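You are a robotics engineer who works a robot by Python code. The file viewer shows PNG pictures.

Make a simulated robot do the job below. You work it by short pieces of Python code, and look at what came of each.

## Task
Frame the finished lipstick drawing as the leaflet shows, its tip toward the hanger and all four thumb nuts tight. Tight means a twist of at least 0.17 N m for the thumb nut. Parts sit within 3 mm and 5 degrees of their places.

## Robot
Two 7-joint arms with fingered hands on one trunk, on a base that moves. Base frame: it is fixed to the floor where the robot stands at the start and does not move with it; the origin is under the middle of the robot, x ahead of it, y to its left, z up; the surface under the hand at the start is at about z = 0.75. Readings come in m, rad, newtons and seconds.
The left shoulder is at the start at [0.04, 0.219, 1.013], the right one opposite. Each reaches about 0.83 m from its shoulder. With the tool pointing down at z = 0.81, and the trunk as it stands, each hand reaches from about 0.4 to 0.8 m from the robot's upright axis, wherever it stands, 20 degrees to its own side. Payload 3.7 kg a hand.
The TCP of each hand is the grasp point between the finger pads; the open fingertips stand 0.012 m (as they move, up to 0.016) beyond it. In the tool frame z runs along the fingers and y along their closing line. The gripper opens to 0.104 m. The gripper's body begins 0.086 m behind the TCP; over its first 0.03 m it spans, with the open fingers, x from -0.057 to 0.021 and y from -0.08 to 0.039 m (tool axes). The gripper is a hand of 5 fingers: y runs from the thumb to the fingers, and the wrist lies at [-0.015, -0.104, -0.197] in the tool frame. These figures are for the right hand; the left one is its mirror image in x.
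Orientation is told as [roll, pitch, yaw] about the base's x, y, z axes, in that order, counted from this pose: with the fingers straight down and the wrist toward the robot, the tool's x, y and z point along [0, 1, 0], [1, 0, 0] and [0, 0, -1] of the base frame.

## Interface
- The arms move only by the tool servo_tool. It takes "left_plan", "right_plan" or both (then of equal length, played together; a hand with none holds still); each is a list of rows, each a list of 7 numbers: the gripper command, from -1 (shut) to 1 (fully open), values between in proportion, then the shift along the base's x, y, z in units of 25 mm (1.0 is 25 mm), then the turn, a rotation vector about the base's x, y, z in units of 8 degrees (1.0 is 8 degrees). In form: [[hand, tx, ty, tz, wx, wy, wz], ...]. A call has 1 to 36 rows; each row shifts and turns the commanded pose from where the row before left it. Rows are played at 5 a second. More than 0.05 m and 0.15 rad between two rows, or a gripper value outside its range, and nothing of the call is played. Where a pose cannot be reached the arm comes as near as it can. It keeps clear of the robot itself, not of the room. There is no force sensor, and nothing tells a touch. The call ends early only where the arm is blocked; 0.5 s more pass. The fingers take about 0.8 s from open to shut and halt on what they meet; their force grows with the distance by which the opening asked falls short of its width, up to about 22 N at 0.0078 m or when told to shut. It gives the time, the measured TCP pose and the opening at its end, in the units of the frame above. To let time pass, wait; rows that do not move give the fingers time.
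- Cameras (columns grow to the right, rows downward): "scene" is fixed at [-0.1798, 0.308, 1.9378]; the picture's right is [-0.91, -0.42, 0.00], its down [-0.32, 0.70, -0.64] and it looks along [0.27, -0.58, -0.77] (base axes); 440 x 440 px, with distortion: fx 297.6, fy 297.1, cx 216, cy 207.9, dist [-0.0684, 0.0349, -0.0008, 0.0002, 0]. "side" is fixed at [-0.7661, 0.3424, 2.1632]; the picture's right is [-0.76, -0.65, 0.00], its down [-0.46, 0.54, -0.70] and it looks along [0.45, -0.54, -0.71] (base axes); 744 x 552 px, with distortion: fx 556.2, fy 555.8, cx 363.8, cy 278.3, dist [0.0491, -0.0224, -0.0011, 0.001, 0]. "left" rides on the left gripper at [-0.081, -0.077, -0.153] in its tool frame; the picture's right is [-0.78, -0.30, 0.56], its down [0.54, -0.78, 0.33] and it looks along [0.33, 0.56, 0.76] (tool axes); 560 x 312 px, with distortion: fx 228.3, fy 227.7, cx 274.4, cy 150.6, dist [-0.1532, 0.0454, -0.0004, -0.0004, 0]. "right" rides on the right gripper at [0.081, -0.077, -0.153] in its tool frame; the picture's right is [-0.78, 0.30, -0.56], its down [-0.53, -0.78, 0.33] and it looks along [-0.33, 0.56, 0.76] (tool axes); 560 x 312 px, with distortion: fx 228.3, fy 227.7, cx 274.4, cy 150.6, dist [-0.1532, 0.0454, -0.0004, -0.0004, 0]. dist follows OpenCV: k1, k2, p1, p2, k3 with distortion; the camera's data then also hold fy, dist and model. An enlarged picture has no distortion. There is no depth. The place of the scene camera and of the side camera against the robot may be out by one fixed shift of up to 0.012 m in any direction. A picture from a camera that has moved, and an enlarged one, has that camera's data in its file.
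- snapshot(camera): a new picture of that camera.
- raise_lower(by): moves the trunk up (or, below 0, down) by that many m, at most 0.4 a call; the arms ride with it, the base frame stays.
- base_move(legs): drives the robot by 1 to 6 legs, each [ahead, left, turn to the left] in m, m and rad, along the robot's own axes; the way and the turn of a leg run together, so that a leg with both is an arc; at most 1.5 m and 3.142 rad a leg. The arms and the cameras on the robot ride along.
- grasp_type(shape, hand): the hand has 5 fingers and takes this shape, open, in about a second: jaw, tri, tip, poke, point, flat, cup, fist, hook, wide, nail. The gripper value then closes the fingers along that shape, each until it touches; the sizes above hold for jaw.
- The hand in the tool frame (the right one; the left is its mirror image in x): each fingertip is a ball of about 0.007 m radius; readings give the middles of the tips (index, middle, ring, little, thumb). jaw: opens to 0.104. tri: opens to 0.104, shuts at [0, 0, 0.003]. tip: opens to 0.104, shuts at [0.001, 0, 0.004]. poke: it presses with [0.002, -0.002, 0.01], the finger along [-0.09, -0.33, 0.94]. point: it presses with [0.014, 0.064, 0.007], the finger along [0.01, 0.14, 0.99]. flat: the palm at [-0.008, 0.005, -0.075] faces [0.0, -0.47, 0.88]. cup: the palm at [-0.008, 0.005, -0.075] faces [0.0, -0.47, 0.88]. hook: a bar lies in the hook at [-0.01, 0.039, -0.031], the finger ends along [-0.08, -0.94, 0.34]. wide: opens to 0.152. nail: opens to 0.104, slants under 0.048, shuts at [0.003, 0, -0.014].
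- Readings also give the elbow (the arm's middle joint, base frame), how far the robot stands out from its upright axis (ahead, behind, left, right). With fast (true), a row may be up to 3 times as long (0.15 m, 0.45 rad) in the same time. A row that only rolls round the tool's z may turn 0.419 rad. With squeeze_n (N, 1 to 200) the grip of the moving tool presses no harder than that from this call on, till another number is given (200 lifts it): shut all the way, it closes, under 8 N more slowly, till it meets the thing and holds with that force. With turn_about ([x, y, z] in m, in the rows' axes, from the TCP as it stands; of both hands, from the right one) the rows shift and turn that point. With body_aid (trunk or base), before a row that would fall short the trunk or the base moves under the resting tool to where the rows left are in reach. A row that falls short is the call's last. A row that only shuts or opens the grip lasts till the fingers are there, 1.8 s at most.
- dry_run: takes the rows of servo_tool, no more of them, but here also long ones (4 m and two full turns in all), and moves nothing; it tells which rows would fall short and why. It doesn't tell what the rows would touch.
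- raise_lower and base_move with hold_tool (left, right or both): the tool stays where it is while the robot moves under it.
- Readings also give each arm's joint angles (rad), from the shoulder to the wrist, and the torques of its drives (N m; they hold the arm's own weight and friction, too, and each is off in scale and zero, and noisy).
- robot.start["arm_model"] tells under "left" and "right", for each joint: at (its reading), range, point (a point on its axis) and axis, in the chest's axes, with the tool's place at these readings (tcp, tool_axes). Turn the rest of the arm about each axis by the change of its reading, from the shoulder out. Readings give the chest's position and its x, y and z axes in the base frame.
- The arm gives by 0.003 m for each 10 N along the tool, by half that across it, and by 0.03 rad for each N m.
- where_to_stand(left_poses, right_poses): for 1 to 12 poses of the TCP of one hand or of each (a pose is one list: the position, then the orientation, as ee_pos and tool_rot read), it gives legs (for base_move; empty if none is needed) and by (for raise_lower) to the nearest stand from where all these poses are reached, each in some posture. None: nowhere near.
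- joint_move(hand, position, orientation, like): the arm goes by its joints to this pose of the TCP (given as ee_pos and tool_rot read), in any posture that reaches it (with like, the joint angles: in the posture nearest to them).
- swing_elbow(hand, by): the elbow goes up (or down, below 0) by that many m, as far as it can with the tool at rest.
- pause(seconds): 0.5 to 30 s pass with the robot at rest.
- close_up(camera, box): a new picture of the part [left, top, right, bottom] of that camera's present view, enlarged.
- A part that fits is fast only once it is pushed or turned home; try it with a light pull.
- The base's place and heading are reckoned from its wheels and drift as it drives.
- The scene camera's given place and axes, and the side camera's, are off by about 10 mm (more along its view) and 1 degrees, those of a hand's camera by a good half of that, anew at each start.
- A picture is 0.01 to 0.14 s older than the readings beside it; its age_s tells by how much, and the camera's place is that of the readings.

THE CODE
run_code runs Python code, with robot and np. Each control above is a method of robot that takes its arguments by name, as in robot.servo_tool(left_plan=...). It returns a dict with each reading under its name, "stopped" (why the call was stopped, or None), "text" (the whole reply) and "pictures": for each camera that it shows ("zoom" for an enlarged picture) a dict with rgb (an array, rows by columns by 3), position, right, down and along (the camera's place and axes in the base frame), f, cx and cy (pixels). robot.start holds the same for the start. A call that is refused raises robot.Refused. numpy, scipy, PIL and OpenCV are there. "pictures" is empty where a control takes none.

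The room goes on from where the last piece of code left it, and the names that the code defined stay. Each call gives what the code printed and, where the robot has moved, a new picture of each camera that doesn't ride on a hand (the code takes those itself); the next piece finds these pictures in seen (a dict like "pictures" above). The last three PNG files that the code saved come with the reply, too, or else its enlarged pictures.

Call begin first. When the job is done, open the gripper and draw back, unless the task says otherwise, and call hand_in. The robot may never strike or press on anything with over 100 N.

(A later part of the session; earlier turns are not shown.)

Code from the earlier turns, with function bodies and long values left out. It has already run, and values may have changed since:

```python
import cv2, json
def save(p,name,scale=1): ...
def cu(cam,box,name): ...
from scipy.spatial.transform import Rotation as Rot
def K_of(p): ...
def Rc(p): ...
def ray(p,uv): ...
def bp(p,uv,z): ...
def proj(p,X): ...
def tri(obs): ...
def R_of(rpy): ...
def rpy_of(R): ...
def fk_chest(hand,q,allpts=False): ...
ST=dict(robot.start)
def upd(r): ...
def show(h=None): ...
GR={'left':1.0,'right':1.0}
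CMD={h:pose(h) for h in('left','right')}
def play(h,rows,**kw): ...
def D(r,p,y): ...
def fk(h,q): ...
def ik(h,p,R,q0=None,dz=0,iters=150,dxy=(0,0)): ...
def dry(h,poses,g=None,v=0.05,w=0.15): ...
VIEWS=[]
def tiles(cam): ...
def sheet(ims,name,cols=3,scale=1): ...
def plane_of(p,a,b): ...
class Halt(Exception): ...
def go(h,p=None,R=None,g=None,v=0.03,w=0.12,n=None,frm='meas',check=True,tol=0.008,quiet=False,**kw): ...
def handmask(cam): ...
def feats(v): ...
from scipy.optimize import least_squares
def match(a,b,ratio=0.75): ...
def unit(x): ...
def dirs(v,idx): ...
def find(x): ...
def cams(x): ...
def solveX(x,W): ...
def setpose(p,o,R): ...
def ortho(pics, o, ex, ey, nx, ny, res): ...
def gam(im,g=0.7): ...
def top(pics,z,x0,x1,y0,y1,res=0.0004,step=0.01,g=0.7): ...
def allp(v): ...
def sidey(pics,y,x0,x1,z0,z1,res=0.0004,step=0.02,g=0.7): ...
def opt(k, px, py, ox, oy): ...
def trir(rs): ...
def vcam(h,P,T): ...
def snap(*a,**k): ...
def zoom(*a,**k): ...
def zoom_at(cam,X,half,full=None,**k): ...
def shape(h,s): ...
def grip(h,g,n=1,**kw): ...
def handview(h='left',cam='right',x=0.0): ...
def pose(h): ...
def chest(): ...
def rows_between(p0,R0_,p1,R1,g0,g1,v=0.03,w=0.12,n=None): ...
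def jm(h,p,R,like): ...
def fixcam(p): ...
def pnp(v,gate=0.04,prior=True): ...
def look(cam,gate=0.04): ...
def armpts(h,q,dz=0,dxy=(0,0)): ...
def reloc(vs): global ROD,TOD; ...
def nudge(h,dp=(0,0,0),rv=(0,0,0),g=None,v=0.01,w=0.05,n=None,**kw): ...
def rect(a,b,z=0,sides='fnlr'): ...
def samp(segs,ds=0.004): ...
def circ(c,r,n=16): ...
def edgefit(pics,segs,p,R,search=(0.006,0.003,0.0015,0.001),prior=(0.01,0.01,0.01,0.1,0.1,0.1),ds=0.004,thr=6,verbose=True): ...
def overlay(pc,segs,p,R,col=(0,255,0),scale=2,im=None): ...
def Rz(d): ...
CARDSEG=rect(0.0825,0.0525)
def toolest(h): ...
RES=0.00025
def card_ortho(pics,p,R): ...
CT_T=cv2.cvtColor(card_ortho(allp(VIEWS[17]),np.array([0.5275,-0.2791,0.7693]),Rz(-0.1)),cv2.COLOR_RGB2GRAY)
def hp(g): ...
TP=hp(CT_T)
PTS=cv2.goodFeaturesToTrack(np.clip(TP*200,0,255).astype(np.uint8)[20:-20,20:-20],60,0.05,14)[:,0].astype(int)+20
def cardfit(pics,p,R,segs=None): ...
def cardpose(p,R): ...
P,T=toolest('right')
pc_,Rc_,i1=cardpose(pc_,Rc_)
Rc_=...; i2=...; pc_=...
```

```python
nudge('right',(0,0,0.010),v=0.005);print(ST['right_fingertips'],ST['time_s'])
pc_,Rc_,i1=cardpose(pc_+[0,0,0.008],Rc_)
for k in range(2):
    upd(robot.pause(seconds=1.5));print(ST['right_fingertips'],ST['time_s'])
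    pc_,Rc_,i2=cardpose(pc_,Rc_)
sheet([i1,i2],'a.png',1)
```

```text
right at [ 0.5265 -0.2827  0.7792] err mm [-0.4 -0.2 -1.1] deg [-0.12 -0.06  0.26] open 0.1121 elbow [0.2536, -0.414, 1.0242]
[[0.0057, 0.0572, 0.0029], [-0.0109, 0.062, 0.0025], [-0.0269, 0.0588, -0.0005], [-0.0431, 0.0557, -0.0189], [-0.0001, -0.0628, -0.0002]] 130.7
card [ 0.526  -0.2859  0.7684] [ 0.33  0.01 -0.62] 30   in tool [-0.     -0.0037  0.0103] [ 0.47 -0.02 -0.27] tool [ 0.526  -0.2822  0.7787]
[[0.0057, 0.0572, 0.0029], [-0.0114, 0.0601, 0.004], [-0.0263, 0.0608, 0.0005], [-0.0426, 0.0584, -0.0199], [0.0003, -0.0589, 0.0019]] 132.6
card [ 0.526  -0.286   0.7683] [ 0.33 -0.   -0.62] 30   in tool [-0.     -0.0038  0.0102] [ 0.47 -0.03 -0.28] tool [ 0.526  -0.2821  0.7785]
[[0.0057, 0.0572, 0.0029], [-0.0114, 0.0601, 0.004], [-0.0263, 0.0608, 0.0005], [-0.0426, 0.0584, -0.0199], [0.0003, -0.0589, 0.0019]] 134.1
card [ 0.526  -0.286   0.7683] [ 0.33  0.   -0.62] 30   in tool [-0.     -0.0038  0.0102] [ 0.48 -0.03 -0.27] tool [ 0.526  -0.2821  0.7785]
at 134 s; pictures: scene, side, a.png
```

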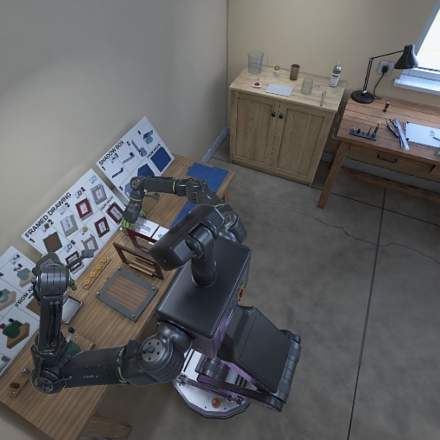

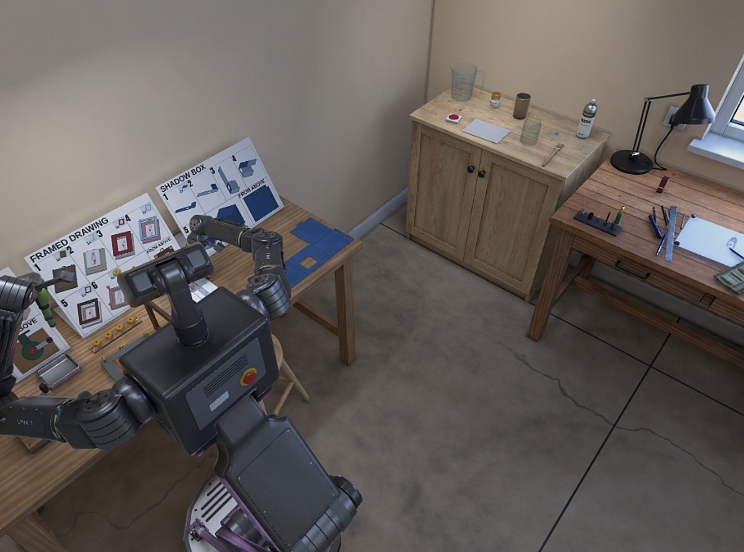

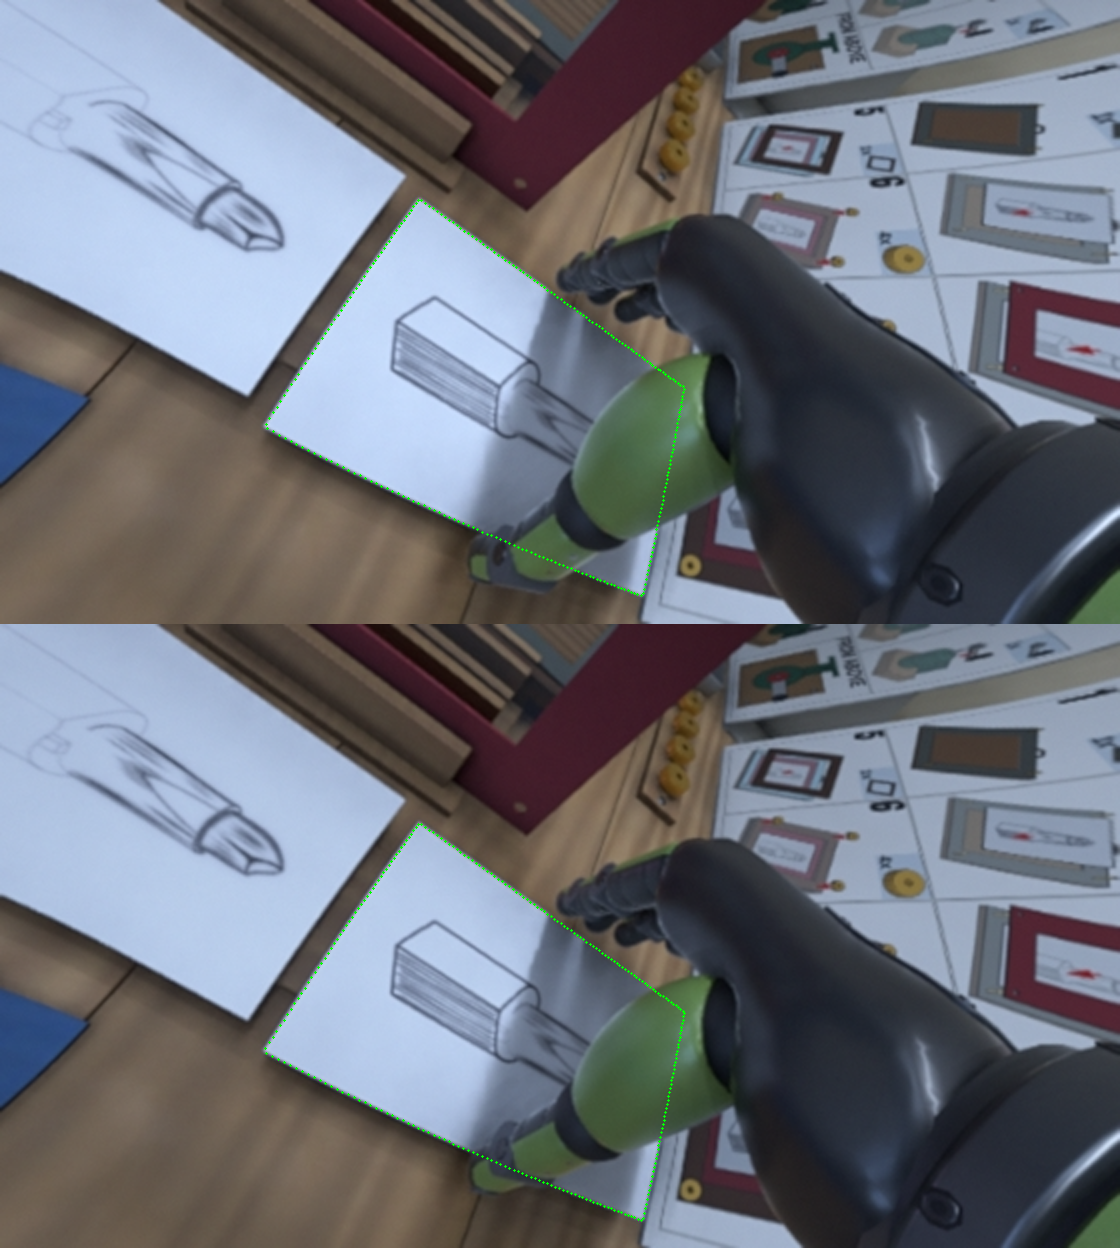

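```python
grip('right',0.60,squeeze_n=200)
P,T=toolest('right')
nudge('right',np.array([pc_[0]+0.0,pc_[1]+0.001,0.772])-P,rv=(0,0,-0.3),v=0.005)
P,T=toolest('right')
nudge('right',np.array([pc_[0]+0.0,pc_[1]+0.001,0.7622])-P,v=0.005)
nudge('right',(0,0.014,0),v=0.003);nudge('right',(0,-0.005,0),v=0.003)
pc_,Rc_,i1=cardpose(pc_+[0,0.007,0],Rc_)
grip('right',0.30,squeeze_n=4)
pc_,Rc_,i1=cardpose(pc_,Rc_)
upd(robot.pause(seconds=2));print(ST['right_fingertips'],ST['time_s'])
pc_,Rc_,i1=cardpose(pc_,Rc_)
nudge('right',(0,0,0.007),v=0.004);print(ST['right_fingertips'],ST['time_s'])
pc_,Rc_,i2=cardpose(pc_+[0,0,0.005],Rc_)
for k in range(2):
    upd(robot.pause(seconds=1.5));print(ST['right_fingertips'],ST['time_s'])
    pc_,Rc_,i2=cardpose(pc_,Rc_)
sheet([i1,i2],'a.png',1)
```

```text
right open 0.1176 [[0.0068, 0.064, 0.0004], [-0.0108, 0.0676, -0.0017], [-0.0279, 0.0687, -0.0049], [-0.0426, 0.0647, -0.0255], [-0.0007, -0.0678, -0.0031]]
right at [ 0.5271 -0.2855  0.7737] err mm [ 0.2 -0.1 -0.1] deg [-0.28  0.18  0.1 ] open 0.1176 elbow [0.2539, -0.411, 1.0233]
right at [ 0.5261 -0.2862  0.7614] err mm [-0.1 -0.7 -0.8] deg [-0.17  0.17  0.1 ] open 0.1176 elbow [0.2518, -0.408, 1.0196]
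right at [ 0.5264 -0.2723  0.7612] err mm [ 0.1 -0.8 -1. ] deg [-0.28  0.18  0.1 ] open 0.1227 elbow [0.2523, -0.4063, 1.0188]
right at [ 0.5265 -0.2774  0.7616] err mm [ 0.3 -0.9 -0.6] deg [-0.28  0.18  0.1 ] open 0.1227 elbow [0.2551, -0.4096, 1.0208]
card [ 0.5262 -0.28    0.7692] [ 0.28  0.1  -0.48] 31   in tool [-0.0003 -0.0036 -0.0073] [ 0.48 -0.06  0.33] tool [ 0.5259 -0.2764  0.7619]
right open 0.1068 [[0.0058, 0.0607, 0.0027], [-0.0111, 0.0611, 0.0028], [-0.0267, 0.0586, 0.0002], [-0.0421, 0.0532, -0.0182], [-0.0001, -0.0623, -0.0003]]
card [ 0.5254 -0.2774  0.7681] [ 0.27  0.07 -0.47] 32   in tool [-0.0003 -0.0018 -0.0059] [ 0.38 -0.07  0.31] tool [ 0.5251 -0.2756  0.7621]
[[0.0058, 0.0607, 0.0027], [-0.0105, 0.0602, 0.0021], [-0.0275, 0.0574, 0.0002], [-0.0432, 0.0541, -0.0161], [0.0001, -0.0597, 0.0003]] 141.9
card [ 0.5273 -0.2776  0.7698] [-1.04  0.03 -0.4 ] 31   in tool [-0.0004 -0.0017 -0.0069] [-1.1  -0.1   0.49] tool [ 0.5269 -0.2759  0.7629]
right at [ 0.5268 -0.276   0.7683] err mm [ 0.6  0.5 -0.9] deg [-0.17  0.   -0.07] open 0.1084 elbow [0.2543, -0.4101, 1.0241]
[[0.006, 0.0595, 0.0027], [-0.0105, 0.0602, 0.0021], [-0.0275, 0.0574, 0.0002], [-0.0432, 0.0541, -0.0161], [-0.0004, -0.0601, 0.0007]] 142.6
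card [ 0.5268 -0.2768  0.7726] [-4.5  -0.69 -0.81] 31   in tool [-0.0003 -0.0011 -0.0036] [-4.31 -0.72  0.07] tool [ 0.5265 -0.2757  0.7691]
[[0.006, 0.0595, 0.0027], [-0.0105, 0.0602, 0.0021], [-0.0275, 0.0574, 0.0002], [-0.0432, 0.0541, -0.0161], [-0.0001, -0.0593, 0.0012]] 144.1
card [ 0.5268 -0.2768  0.7727] [-4.61 -0.84 -0.88] 31   in tool [-0.0003 -0.001  -0.0035] [-4.43 -0.86  0.01] tool [ 0.5265 -0.2758  0.7692]
[[0.006, 0.0608, 0.0021], [-0.011, 0.0594, 0.0041], [-0.0274, 0.0576, -0.0001], [-0.0431, 0.0525, -0.0181], [-0.0001, -0.0598, 0.0006]] 145.6
card [ 0.5269 -0.2755  0.7724] [-3.04  0.68 -1.19] 31   in tool [-0.0003  0.0002 -0.0033] [-2.84  0.67 -0.29] tool [ 0.5266 -0.2757  0.7691]
at 146 s; pictures: scene, side, a.png
```

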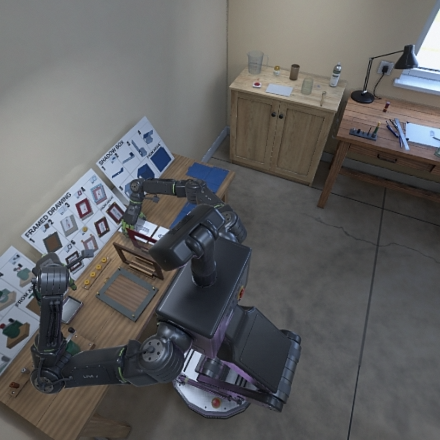

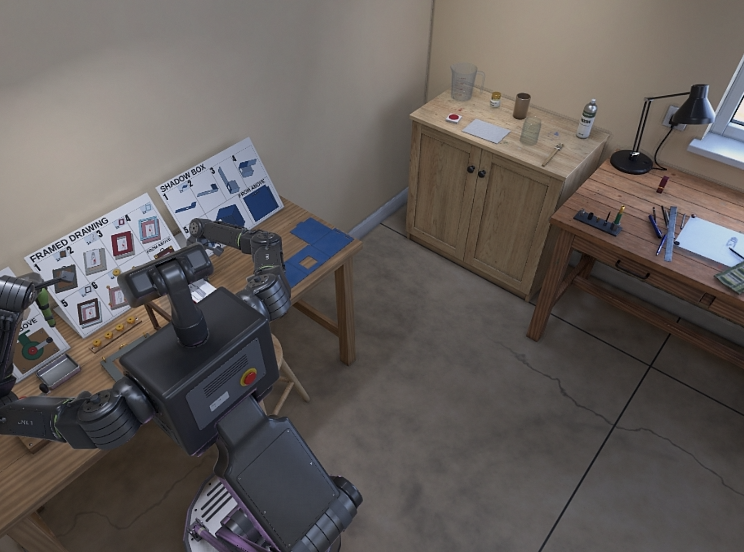

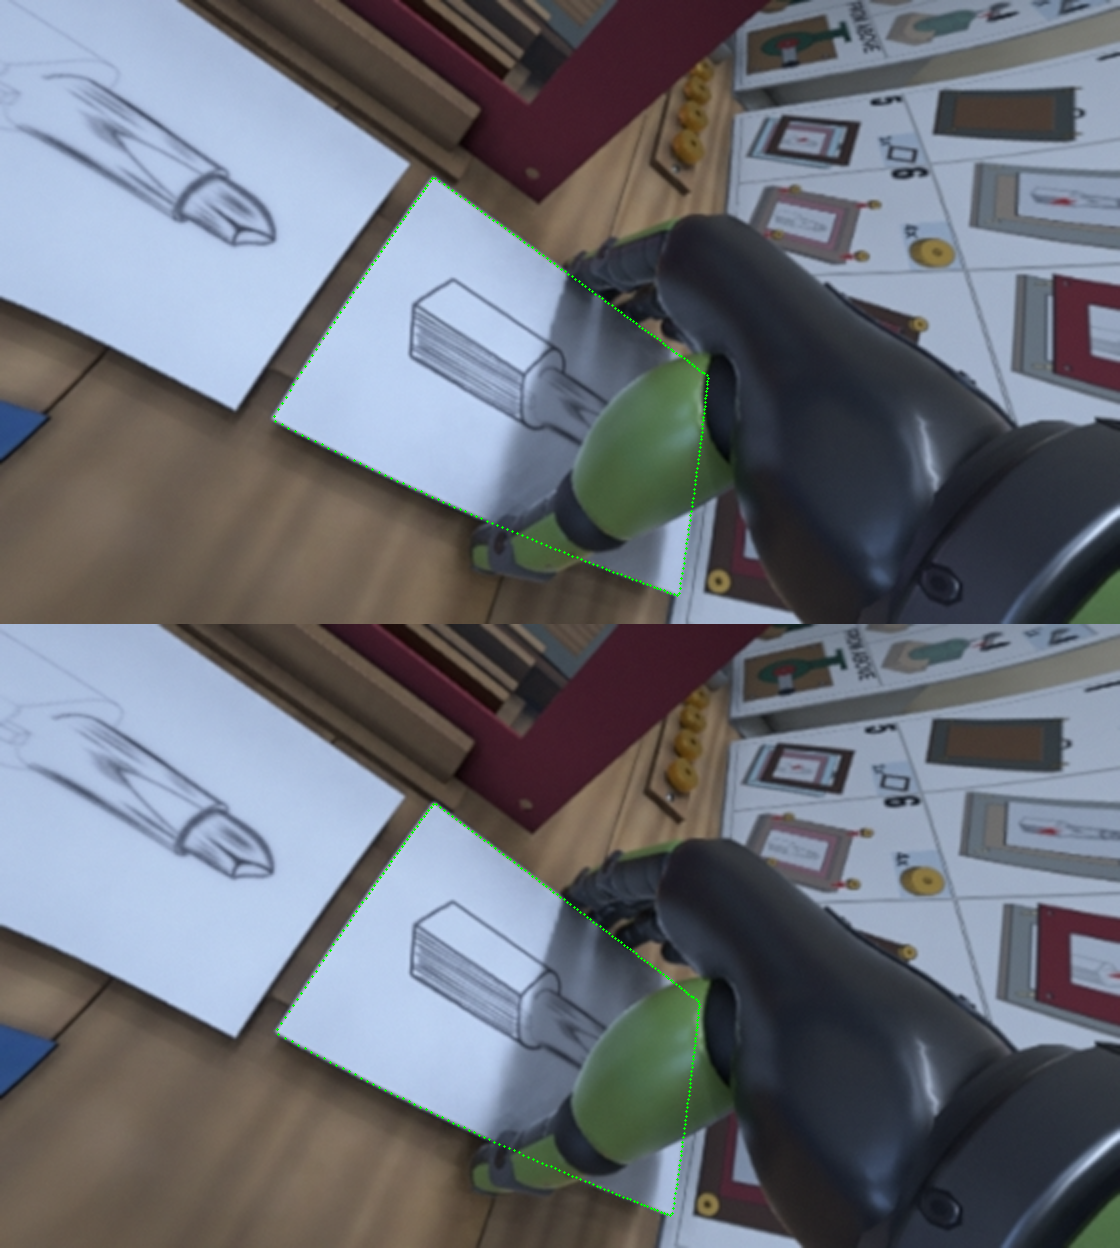

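```python
nudge('right',(0,-0.008,0),v=0.004)
nudge('right',(0,0,-0.005),v=0.003)
grip('right',0.65,squeeze_n=200)
nudge('right',(0,0,0.03),v=0.01)
pc_,Rc_,i2=cardpose([0.527,-0.284,0.769],Rz(-1))
go('right',(0.50,-0.30,1.0),D(0,0,90))
def Rx(d): return Rot.from_rotvec([np.radians(d),0,0]).as_matrix()
def Ry(d): return Rot.from_rotvec([0,np.radians(d),0]).as_matrix()
def PUP(gam_,yaw=0): return Rz(yaw)@Rx(90-gam_)@D(0,0,-90)
print(PUP(55))
q=ST['right_joint angles'];q=list(q);q[6]+=3.1
for p,gm in [((0.53,-0.34,0.95),55),((0.53,-0.34,0.77),55),((0.53,-0.33,0.785),20),((0.5,-0.33,1.05),30),((0.39,0.01,1.05),45),((0.39,0.01,0.79),48)]:
    q,er=ik('right',p,PUP(gm),q0=q);print(p,gm,q.round(2),round(er,4),armpts('right',q))
sheet([top(allp(VIEWS[k]),0.75,0.3,0.66,-0.66,-0.25,res=0.0008,step=0.02) for k in (1,10,17)],'a.png',cols=3)
```

```text
right at [ 0.5275 -0.2832  0.7686] err mm [ 1.3  1.3 -0.6] deg [-0.11  0.   -0.07] open 0.0984 elbow [0.2579, -0.4124, 1.0245]
right at [ 0.5275 -0.283   0.7681] err mm [1.3 1.5 3.9] deg [-0.12 -0.06 -0.07] open 0.1001 elbow [0.2498, -0.4078, 1.0237]
right open 0.1246 [[0.0061, 0.0686, -0.0038], [-0.011, 0.0702, -0.0017], [-0.0277, 0.0707, -0.006], [-0.0432, 0.066, -0.0265], [0.0008, -0.0693, -0.003]]
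right at [ 0.5257 -0.284   0.7936] err mm [-0.5  0.5 -0.6] deg [-0.17  0.   -0.07] open 0.1246 elbow [0.2524, -0.4202, 1.0322]
card [ 0.5257 -0.2843  0.7686] [ 0.44 -0.04 -1.58] 36   in tool [-0.0009 -0.0002  0.0247] [ 0.6  -0.05 -0.72] tool [ 0.5248 -0.284   0.7933]
right at [ 0.5007 -0.2999  0.9987] err mm [ 0.7  0.1 -1.3] deg [ 0.12 -0.29  0.22] open 0.1246 elbow [0.2384, -0.4547, 1.1164]
[[ 1.      0.      0.    ]
 [ 0.     -0.8192  0.5736]
 [ 0.     -0.5736 -0.8192]]
(0.53, -0.34, 0.95) 55 [ 1.54  0.89 -1.38  1.26  1.47 -1.74  1.93] 0.0 (array([ 0.2376, -0.4529,  1.128 ]), array([ 0.5151, -0.3676,  1.1715]))
(0.53, -0.34, 0.77) 55 [ 1.23  0.83 -1.46  1.15  1.39 -1.36  1.9 ] 0.0001 (array([ 0.2384, -0.4404,  1.0574]), array([ 0.515 , -0.3676,  0.9915]))
(0.53, -0.33, 0.785) 20 [ 1.09  0.79 -1.23  0.71  1.94 -1.42  1.35] 0.0001 (array([ 0.2361, -0.4306,  1.0278]), array([ 0.515 , -0.4797,  0.9506]))
(0.5, -0.33, 1.05) 30 [ 1.58  1.   -1.2   1.19  1.84 -1.83  1.87] 0.0 (array([ 0.2102, -0.4754,  1.1397]), array([ 0.485 , -0.4486,  1.2391]))
(0.39, 0.01, 1.05) 45 [ 1.8   0.43 -1.41  1.8   1.86 -1.63  2.98] 0.0001 (array([ 0.3098, -0.3348,  1.2007]), array([ 0.3751, -0.0556,  1.2633]))
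(0.39, 0.01, 0.79) 48 [ 1.9   0.12 -2.41  1.79  1.83 -0.66  2.98] 0.0001 (array([ 0.3268, -0.2422,  1.2178]), array([ 0.3751, -0.0443,  1.0065]))
at 152 s; pictures: scene, side, a.png
```

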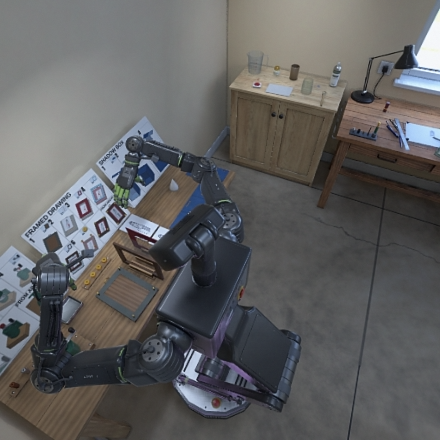

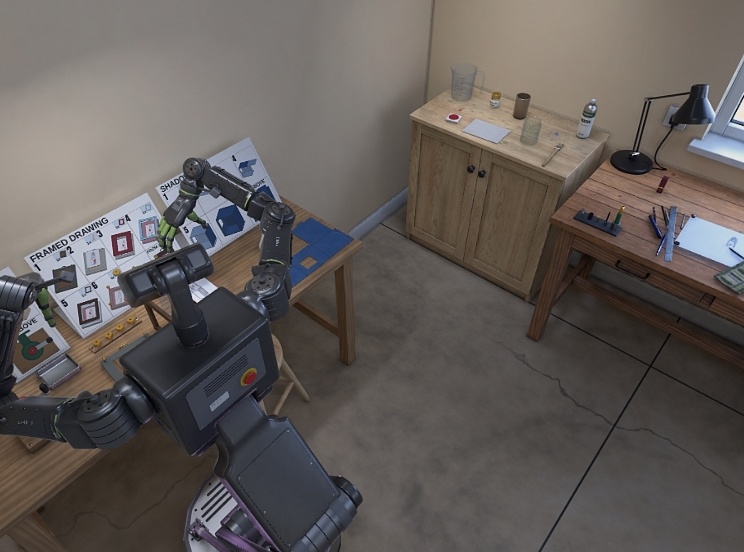

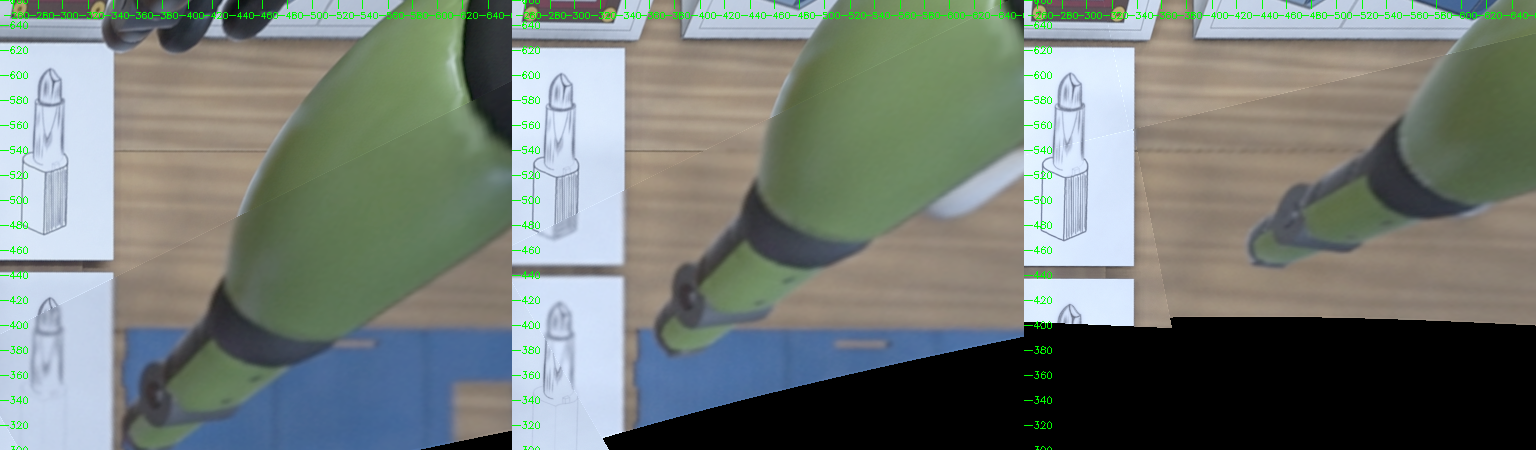

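```python
shape('right','jaw')
go('right',(0.42,-0.38,1.12),D(0,-15,40))
q0=np.array(ST['right_joint angles'])
pt=np.array([0.46,-0.34,1.12]);ql,er=ik('right',pt,PUP(55),q0=[1.6,0.9,-1.3,1.5,-1.67,1.74,-1.0]);print(q0,ql,er)
for s in np.linspace(0,1,9): print(fk('right',q0+(ql-q0)*s)[0])
q=ql
for p,gm in [((0.53,-0.34,0.95),55),((0.53,-0.34,0.77),55),((0.53,-0.33,0.785),20),((0.5,-0.33,1.05),30),((0.39,0.01,1.05),45),((0.39,0.01,0.79),48)]:
    q,er=ik('right',p,PUP(gm),q0=q);print(p,gm,q.round(2),round(er,4),armpts('right',q))
```

```text
right at [ 0.417  -0.3832  1.1202] err mm [-3.  -3.2  0.2] deg [-0.06  0.16 -0.01] open 0.0992 elbow [0.0649, -0.5342, 1.1368]
[ 1.454  1.497 -0.922  1.731  2.018 -1.264 -0.398] [ 2.0665  0.9622 -1.623   1.3785 -1.3847  1.9871 -1.1293] 5.057447238836815e-06
[ 0.4169 -0.3807  1.1222]
[ 0.5234 -0.4396  1.1754]
[ 0.5773 -0.4685  1.2742]
[ 0.5799 -0.433   1.3732]
[ 0.5509 -0.3409  1.4173]
[ 0.5165 -0.2416  1.377 ]
[ 0.4938 -0.197   1.2725]
[ 0.481  -0.238   1.1657]
[ 0.46 -0.34  1.12]
(0.53, -0.34, 0.95) 55 [ 1.74  0.89 -1.72  1.26 -1.5   1.6  -1.21] 0.0001 (array([ 0.234 , -0.4527,  1.1638]), array([ 0.5148, -0.3676,  1.1715]))
(0.53, -0.34, 0.77) 55 [ 1.42  0.82 -1.79  1.15 -1.56  1.23 -1.23] 0.0001 (array([ 0.2478, -0.4384,  1.0906]), array([ 0.5148, -0.3676,  0.9915]))
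(0.53, -0.33, 0.785) 20 [ 1.21  0.8  -1.53  0.71 -0.98  1.34 -1.84] 0.0001 (array([ 0.2416, -0.4324,  1.0469]), array([ 0.5148, -0.4796,  0.9507]))
(0.5, -0.33, 1.05) 30 [ 1.78  1.02 -1.53  1.18 -1.15  1.73 -1.32] 0.0 (array([ 0.2016, -0.4779,  1.1682]), array([ 0.4849, -0.4486,  1.2391]))
(0.39, 0.01, 1.05) 45 [ 1.92  0.44 -1.56  1.8  -1.2   1.52 -0.2 ] 0.0 (array([ 0.2983, -0.3372,  1.2313]), array([ 0.375 , -0.0557,  1.2633]))
(0.39, 0.01, 0.79) 48 [ 1.51  0.37 -1.9   1.79 -1.7   1.15 -0.12] 0.0 (array([ 0.3228, -0.316 ,  1.1049]), array([ 0.375 , -0.0445,  1.0065]))
at 155 s; pictures: scene, side
```

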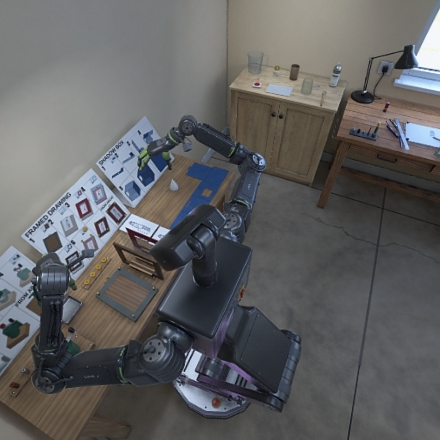

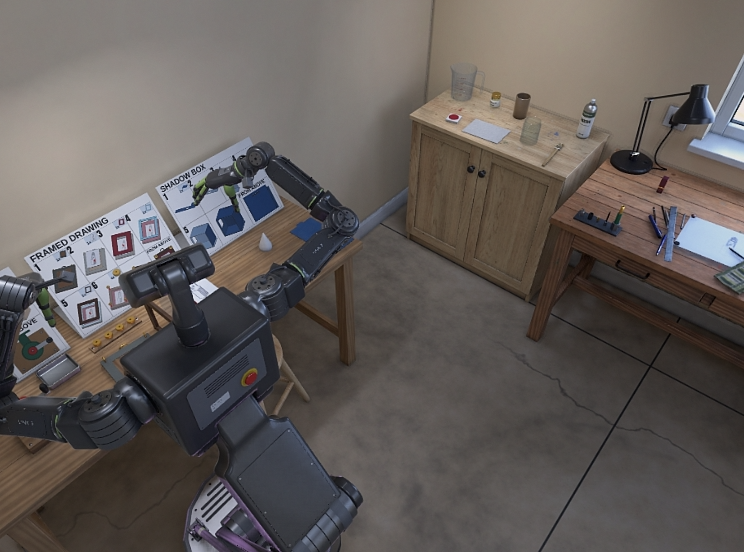

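```python
jm('right',pt,PUP(55),ql)
go('right',(0.50,-0.36,1.0),PUP(55))
shape('right','tri')
for g in(-0.5,-0.7,-0.7,-0.85,-0.85,-1,-1,-0.7): grip('right',g);print(ST['time_s'])
```

```text
right pos [ 0.4623 -0.3402  1.121 ] rpy [ -0.11  35.12 -90.47] open 0.0992 q [ 2.08  0.97 -1.63  1.39 -1.37  1.98 -1.12] t 159.8
right at [ 0.5002 -0.361   0.9993] err mm [ 0.2 -1.  -0.7] deg [-0.11 -0.    0.26] open 0.0992 elbow [0.2076, -0.4731, 1.1858]
right open 0.0255 [[0.0086, 0.0199, 0.0042], [-0.0085, 0.0201, 0.0039], [-0.0254, -0.0074, -0.0557], [-0.0355, -0.0081, -0.0616], [0.0004, -0.0209, 0.0024]]
164.2
right open 0.017 [[0.0082, 0.0142, 0.0033], [-0.0092, 0.0145, 0.0022], [-0.026, -0.0068, -0.057], [-0.0362, -0.0076, -0.0625], [0.0013, -0.011, 0.002]]
165.1
right open 0.0154 [[0.0087, 0.0152, 0.0043], [-0.0091, 0.0137, 0.0038], [-0.0255, -0.0072, -0.0553], [-0.0357, -0.0082, -0.0616], [0.0003, -0.0157, 0.0029]]
165.6
right open 0.0076 [[0.0091, 0.011, 0.0036], [-0.0094, 0.0091, 0.0035], [-0.0255, -0.0072, -0.0553], [-0.0357, -0.0082, -0.0616], [0.0001, -0.0075, 0.0028]]
166.7
right open 0.0078 [[0.0091, 0.011, 0.0036], [-0.0091, 0.011, 0.0038], [-0.0255, -0.0072, -0.0553], [-0.0357, -0.0082, -0.0616], [-0.0004, -0.0129, 0.003]]
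167.0
right open 0.0004 [[0.0089, 0.0026, 0.0045], [-0.0099, 0.0042, 0.0033], [-0.0255, -0.0072, -0.0553], [-0.0357, -0.0082, -0.0616], [0.0002, -0.005, 0.0022]]
167.9
right open 0.0004 [[0.0081, 0.0033, 0.0042], [-0.0084, 0.0021, 0.0031], [-0.0247, -0.0075, -0.0629], [-0.037, -0.0069, -0.0674], [-0.0003, -0.0009, 0.0012]]
168.6
right open 0.014 [[0.0096, 0.0148, 0.0041], [-0.009, 0.0161, 0.0041], [-0.0252, -0.0076, -0.0559], [-0.0373, -0.0077, -0.0613], [0.0007, -0.0151, 0.0025]]
169.6
at 170 s; pictures: scene, side
```

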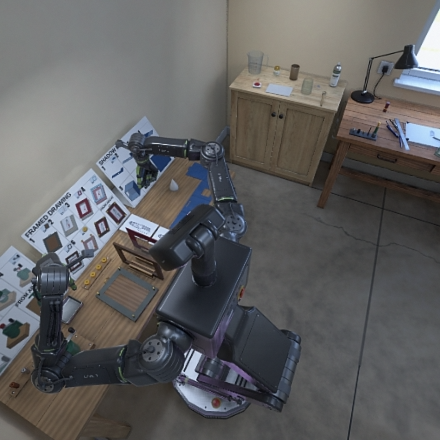

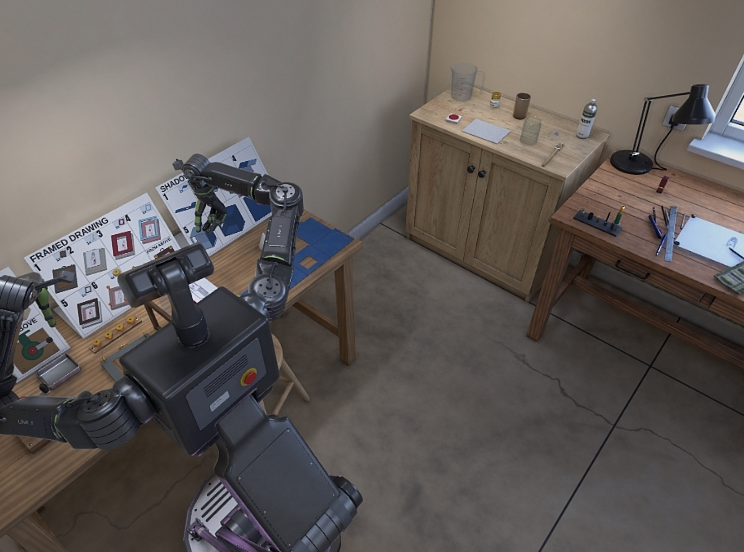

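```python
grip('right',-0.58)
TIP=np.array([0,0.018,0.0038])
def at_tip(c,R,tip=None): return np.array(c)-R@(TIP if tip is None else tip)
ye=-0.2843-0.0525
Rp=PUP(48,-1.5)
go('right',at_tip((0.5245,ye-0.016,0.86),Rp),Rp)
P,T=toolest('right');nudge('right',at_tip((0.5245,ye-0.016,0.775),Rp)-P,v=0.015)
v=look('right')
pc_,Rc_,n=cardfit(v['tiles'],[0.5257,-0.2843,0.769],Rz(-1.5));print(pc_,Rot.from_matrix(Rc_).as_euler('xyz',degrees=True),n)
P,T=toolest('right');print('tip',P+T@TIP)
save({'rgb':overlay(v['full'],CARDSEG,pc_,Rc_)},'a.png')
```

```text
right open 0.0199 [[0.0094, 0.0184, 0.0034], [-0.0087, 0.0176, 0.0038], [-0.0247, -0.0069, -0.0547], [-0.0373, -0.0077, -0.0613], [0.0007, -0.0178, 0.0028]]
right at [ 0.5244 -0.3415  0.873 ] err mm [-0.4  0.4 -1.9] deg [-0.   0.   0.1] open 0.0206 elbow [0.224, -0.4636, 1.1347]
right at [ 0.5266 -0.3389  0.7923] err mm [0.7 3.  0.2] deg [-0.12  0.    0.04] open 0.0206 elbow [0.2357, -0.4568, 1.1013]
pnp inl 1 / 1 corr [-0.5  0.1 -0.1  0.   0.1 -0. ] sd [ 5.83  3.56 19.38 19.74 19.72 19.98]
 tool by vision [ 0.5253 -0.3404  0.7918] [ -0.03  41.9  -91.51]  read [ 0.5266 -0.3389  0.7923]
[ 0.5275 -0.2853  0.7693] [ 0.0159  0.2244 -1.5936] 3
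tip [ 0.5255 -0.3513  0.7771]
at 173 s; pictures: scene, side, a.png
```

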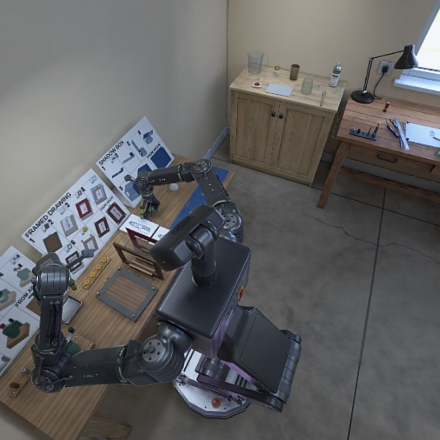

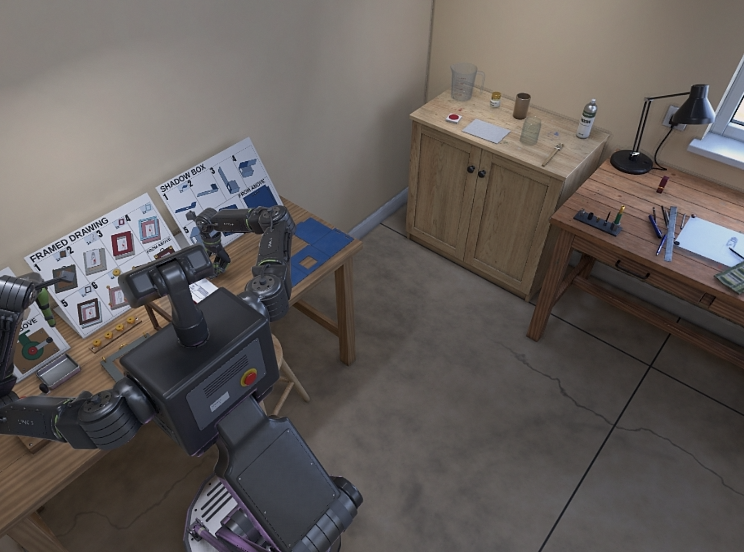

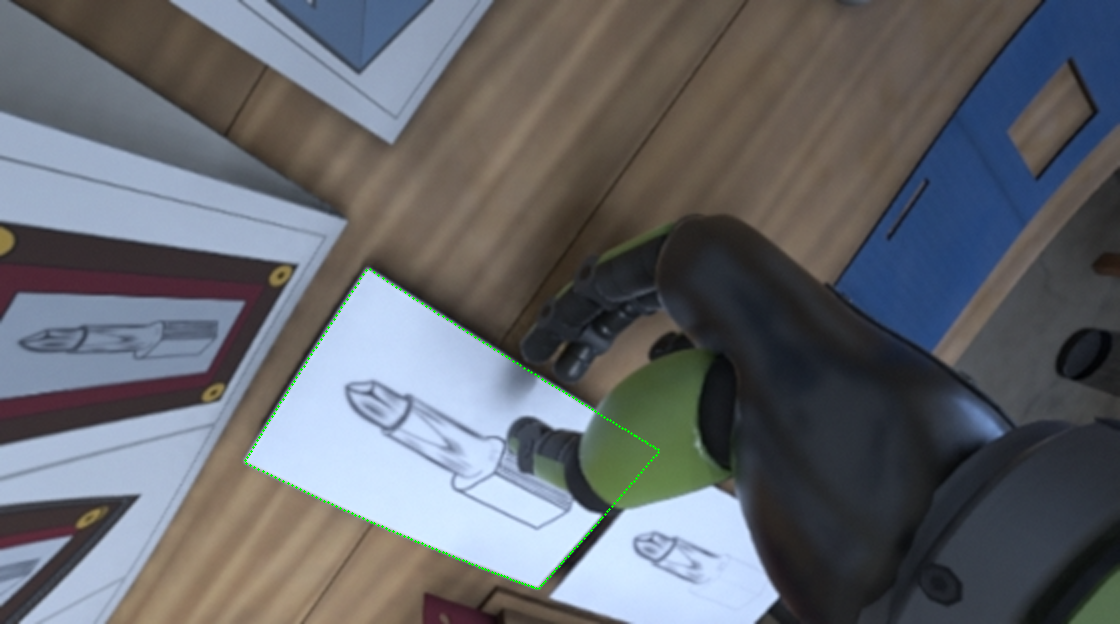

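```python
def cardpose2(p,R,h='right',show_=True):
    f=snap(h);Xo,_=samp(CARDSEG,0.02);Xw=Xo@R.T+p
    zs=[zoom_at(h,Xw[Xo[:,0]>-0.01],40,full=f),zoom_at(h,Xw[Xo[:,0]<0.01],40,full=f),zoom_at(h,[p+R@np.array([a,b,0]) for a in(-0.06,0.06) for b in(-0.02,0.02)],30,full=f)]
    pp,RR=edgefit(zs,CARDSEG,p,R,search=(0.008,0.004,0.002,0.001),prior=(0.01,0.01,0.01,0.15,0.15,0.15))
    try:
        p2,R2,n=cardfit(zs[2:],pp,RR);print('  texture',p2,Rot.from_matrix(R2).as_euler('xyz',degrees=True).round(2),n)
    except Exception as e: pass
    P,T=toolest('right');ft=np.array(ST['right_fingertips']);print('  tips in card',((ft[[0,1,4]]@T.T+P-pp)@RR).round(4).tolist(),'tip z',(ft[[0,1,4]]@T.T+P)[:,2])
    return pp,RR,overlay(f,CARDSEG,pp,RR)
pc_,Rc_,i1=cardpose2(pc_,Rc_)
P,T=toolest('right');nudge('right',(0,0,0.7603-(P+T@TIP)[2]),v=0.004)
pc_,Rc_,i1=cardpose2(pc_,Rc_)
sheet([i1],'a.png',1)
```

```text
fit [ 0.5281 -0.2855  0.7693] rpy [ 0.07  0.15 -1.57] inl 218 / 218 sd [0.05 0.09 0.2  2.31 1.68 1.14]
  texture [ 0.528  -0.2853  0.7691] [ 0.13  0.07 -1.54] 41
  tips in card [[0.0086, -0.0664, 0.0079], [-0.0095, -0.0655, 0.0081], [-0.0002, -0.0398, 0.0325]] tip z [0.7771 0.7773 0.8017]
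right at [ 0.5255 -0.3394  0.7736] err mm [-0.4  2.5 -1.7] deg [-0.12 -0.08 -0.04] open 0.0206 elbow [0.2389, -0.4527, 1.0951]
fit [ 0.5278 -0.2855  0.7685] rpy [ 0.04  0.09 -1.55] inl 227 / 227 sd [0.05 0.07 0.13 1.51 1.34 1.02]
  texture [ 0.5277 -0.2852  0.7683] [ 0.09  0.08 -1.49] 42
  tips in card [[0.0084, -0.0662, -0.0094], [-0.0095, -0.0643, -0.0084], [-0.0003, -0.0397, 0.0152]] tip z [0.7591 0.76   0.7837]
at 175 s; pictures: scene, side, a.png
```

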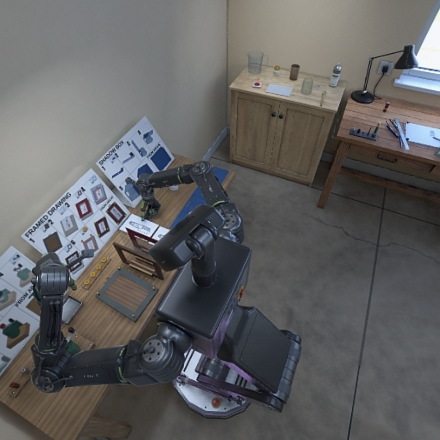

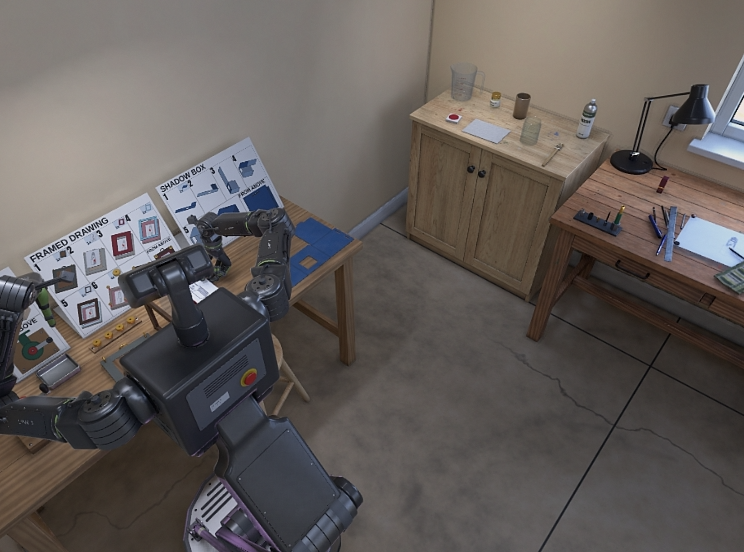

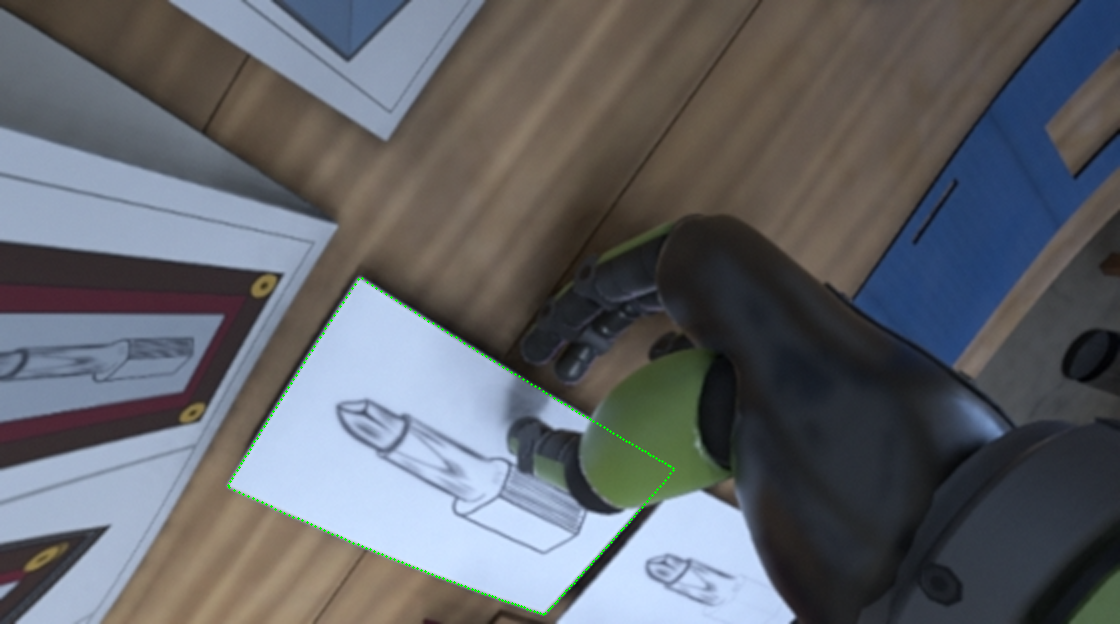

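```python
nudge('right',(0.002,0.012,0.0003),v=0.003)
pc_,Rc_,i1=cardpose2(pc_,Rc_)
nudge('right',(0,0.009,0),v=0.003)
pc_,Rc_,i2=cardpose2(pc_,Rc_)
sheet([i1,i2],'a.png',1)
```

```text
right at [ 0.5283 -0.3278  0.7751] err mm [ 0.4  2.1 -0.5] deg [-0.17  0.    0.04] open 0.021 elbow [0.2427, -0.4446, 1.0958]
fit [ 0.5285 -0.2855  0.7687] rpy [ 0.08  0.13 -1.56] inl 211 / 213 sd [0.05 0.07 0.16 2.05 1.46 1.05]
  texture [ 0.5283 -0.2852  0.7682] [ 0.35  0.22 -1.44] 31
  tips in card [[0.0102, -0.0553, -0.0092], [-0.0084, -0.0536, -0.0096], [0.0015, -0.0287, 0.0153]] tip z [0.7593 0.759  0.7839]
right at [ 0.528  -0.3191  0.7749] err mm [ 0.1  1.8 -0.7] deg [-0.17  0.    0.04] open 0.021 elbow [0.2489, -0.4459, 1.0927]
fit [ 0.5276 -0.2794  0.7688] rpy [-0.05  0.1  -0.91] inl 201 / 207 sd [0.05 0.07 0.17 2.39 1.59 1.1 ]
  texture [ 0.5274 -0.279   0.7682] [ 0.44  0.23 -0.75] 28
  tips in card [[0.0102, -0.0512, -0.0092], [-0.0083, -0.0493, -0.0095], [0.0018, -0.0246, 0.0154]] tip z [0.7597 0.7594 0.7842]
at 177 s; pictures: scene, side, a.png
```

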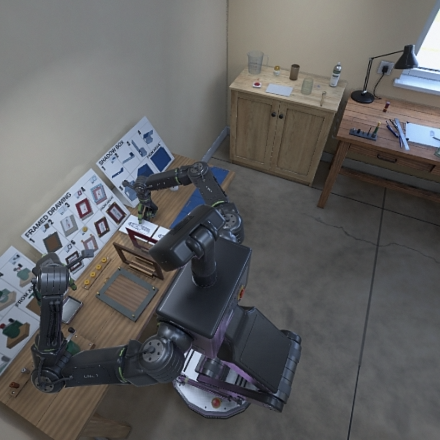

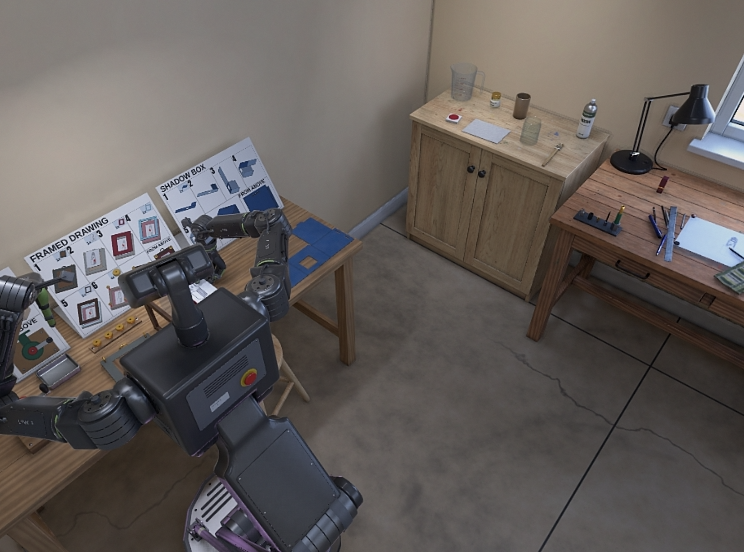

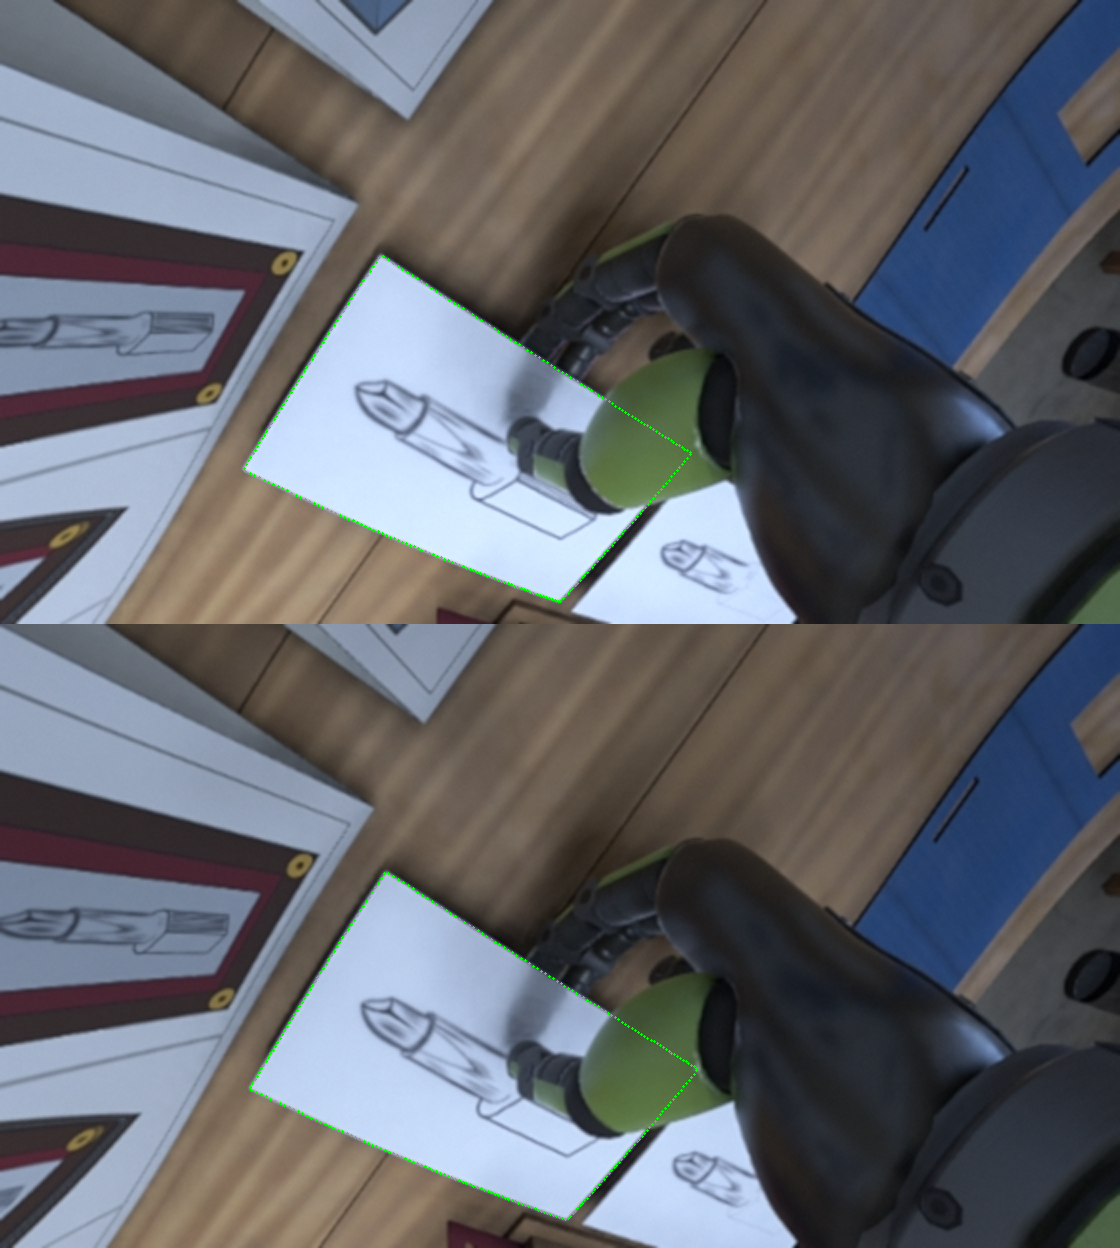

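```python
def about(h,pt_tool,dp=(0,0,0),rv=(0,0,0),n=4,g=None,**kw):
    p0,R0_=CMD[h];c0=p0+R0_@pt_tool;rows=[];pp,RR=p0,R0_;g0=GR[h];g1=g0 if g is None else g
    for i in range(1,n+1):
        s=i/n;R1=Rot.from_rotvec(np.radians(rv)*s).as_matrix()@R0_;p1=c0+np.array(dp)*s-R1@pt_tool
        gi=g0+(g1-g0)*s;rows+=rows_between(pp,RR,p1,R1,gi,gi,n=1);pp,RR=p1,R1
    if n>2:
        d=robot.dry_run(**{h+'_plan':rows})
        if not d['text'].startswith('every row'): raise Halt(d['text'])
    r=play(h,rows,**kw);CMD[h]=(pp,RR);GR[h]=g1;pm,Rm=pose(h)
    print(h,'at',pm,'err mm',((pm-pp)*1000).round(1),'deg',np.degrees(Rot.from_matrix(Rm@RR.T).as_rotvec()).round(2),'open',ST[h+'_opening'])
    if r.get('stopped'): CMD[h]=pose(h);raise Halt(r['stopped'])
about('right',TIP,dp=(0,0.001,0.008),rv=(23,0,0),n=8)
pc_,Rc_,i1=cardpose2(pc_+[0,0,0.002],Rx(-4)@Rc_)
sheet([i1],'a.png',1)
```

```text
right at [ 0.5286 -0.3251  0.7872] err mm [0.7 1.5 0.5] deg [ 0.03 -0.22 -0.05] open 0.0211
fit [ 0.5274 -0.279   0.7731] rpy [-5.24  0.15 -0.78] inl 177 / 177 sd [0.05 0.3  0.31 1.94 1.45 1.57]
  texture [ 0.5273 -0.2789  0.773 ] [-5.33  0.25 -0.62] 28
  tips in card [[0.0098, -0.0507, -0.0093], [-0.0088, -0.0488, -0.0086], [0.0014, -0.0389, 0.0251]] tip z [0.7685 0.769  0.8016]
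at 179 s; pictures: scene, side, a.png
```

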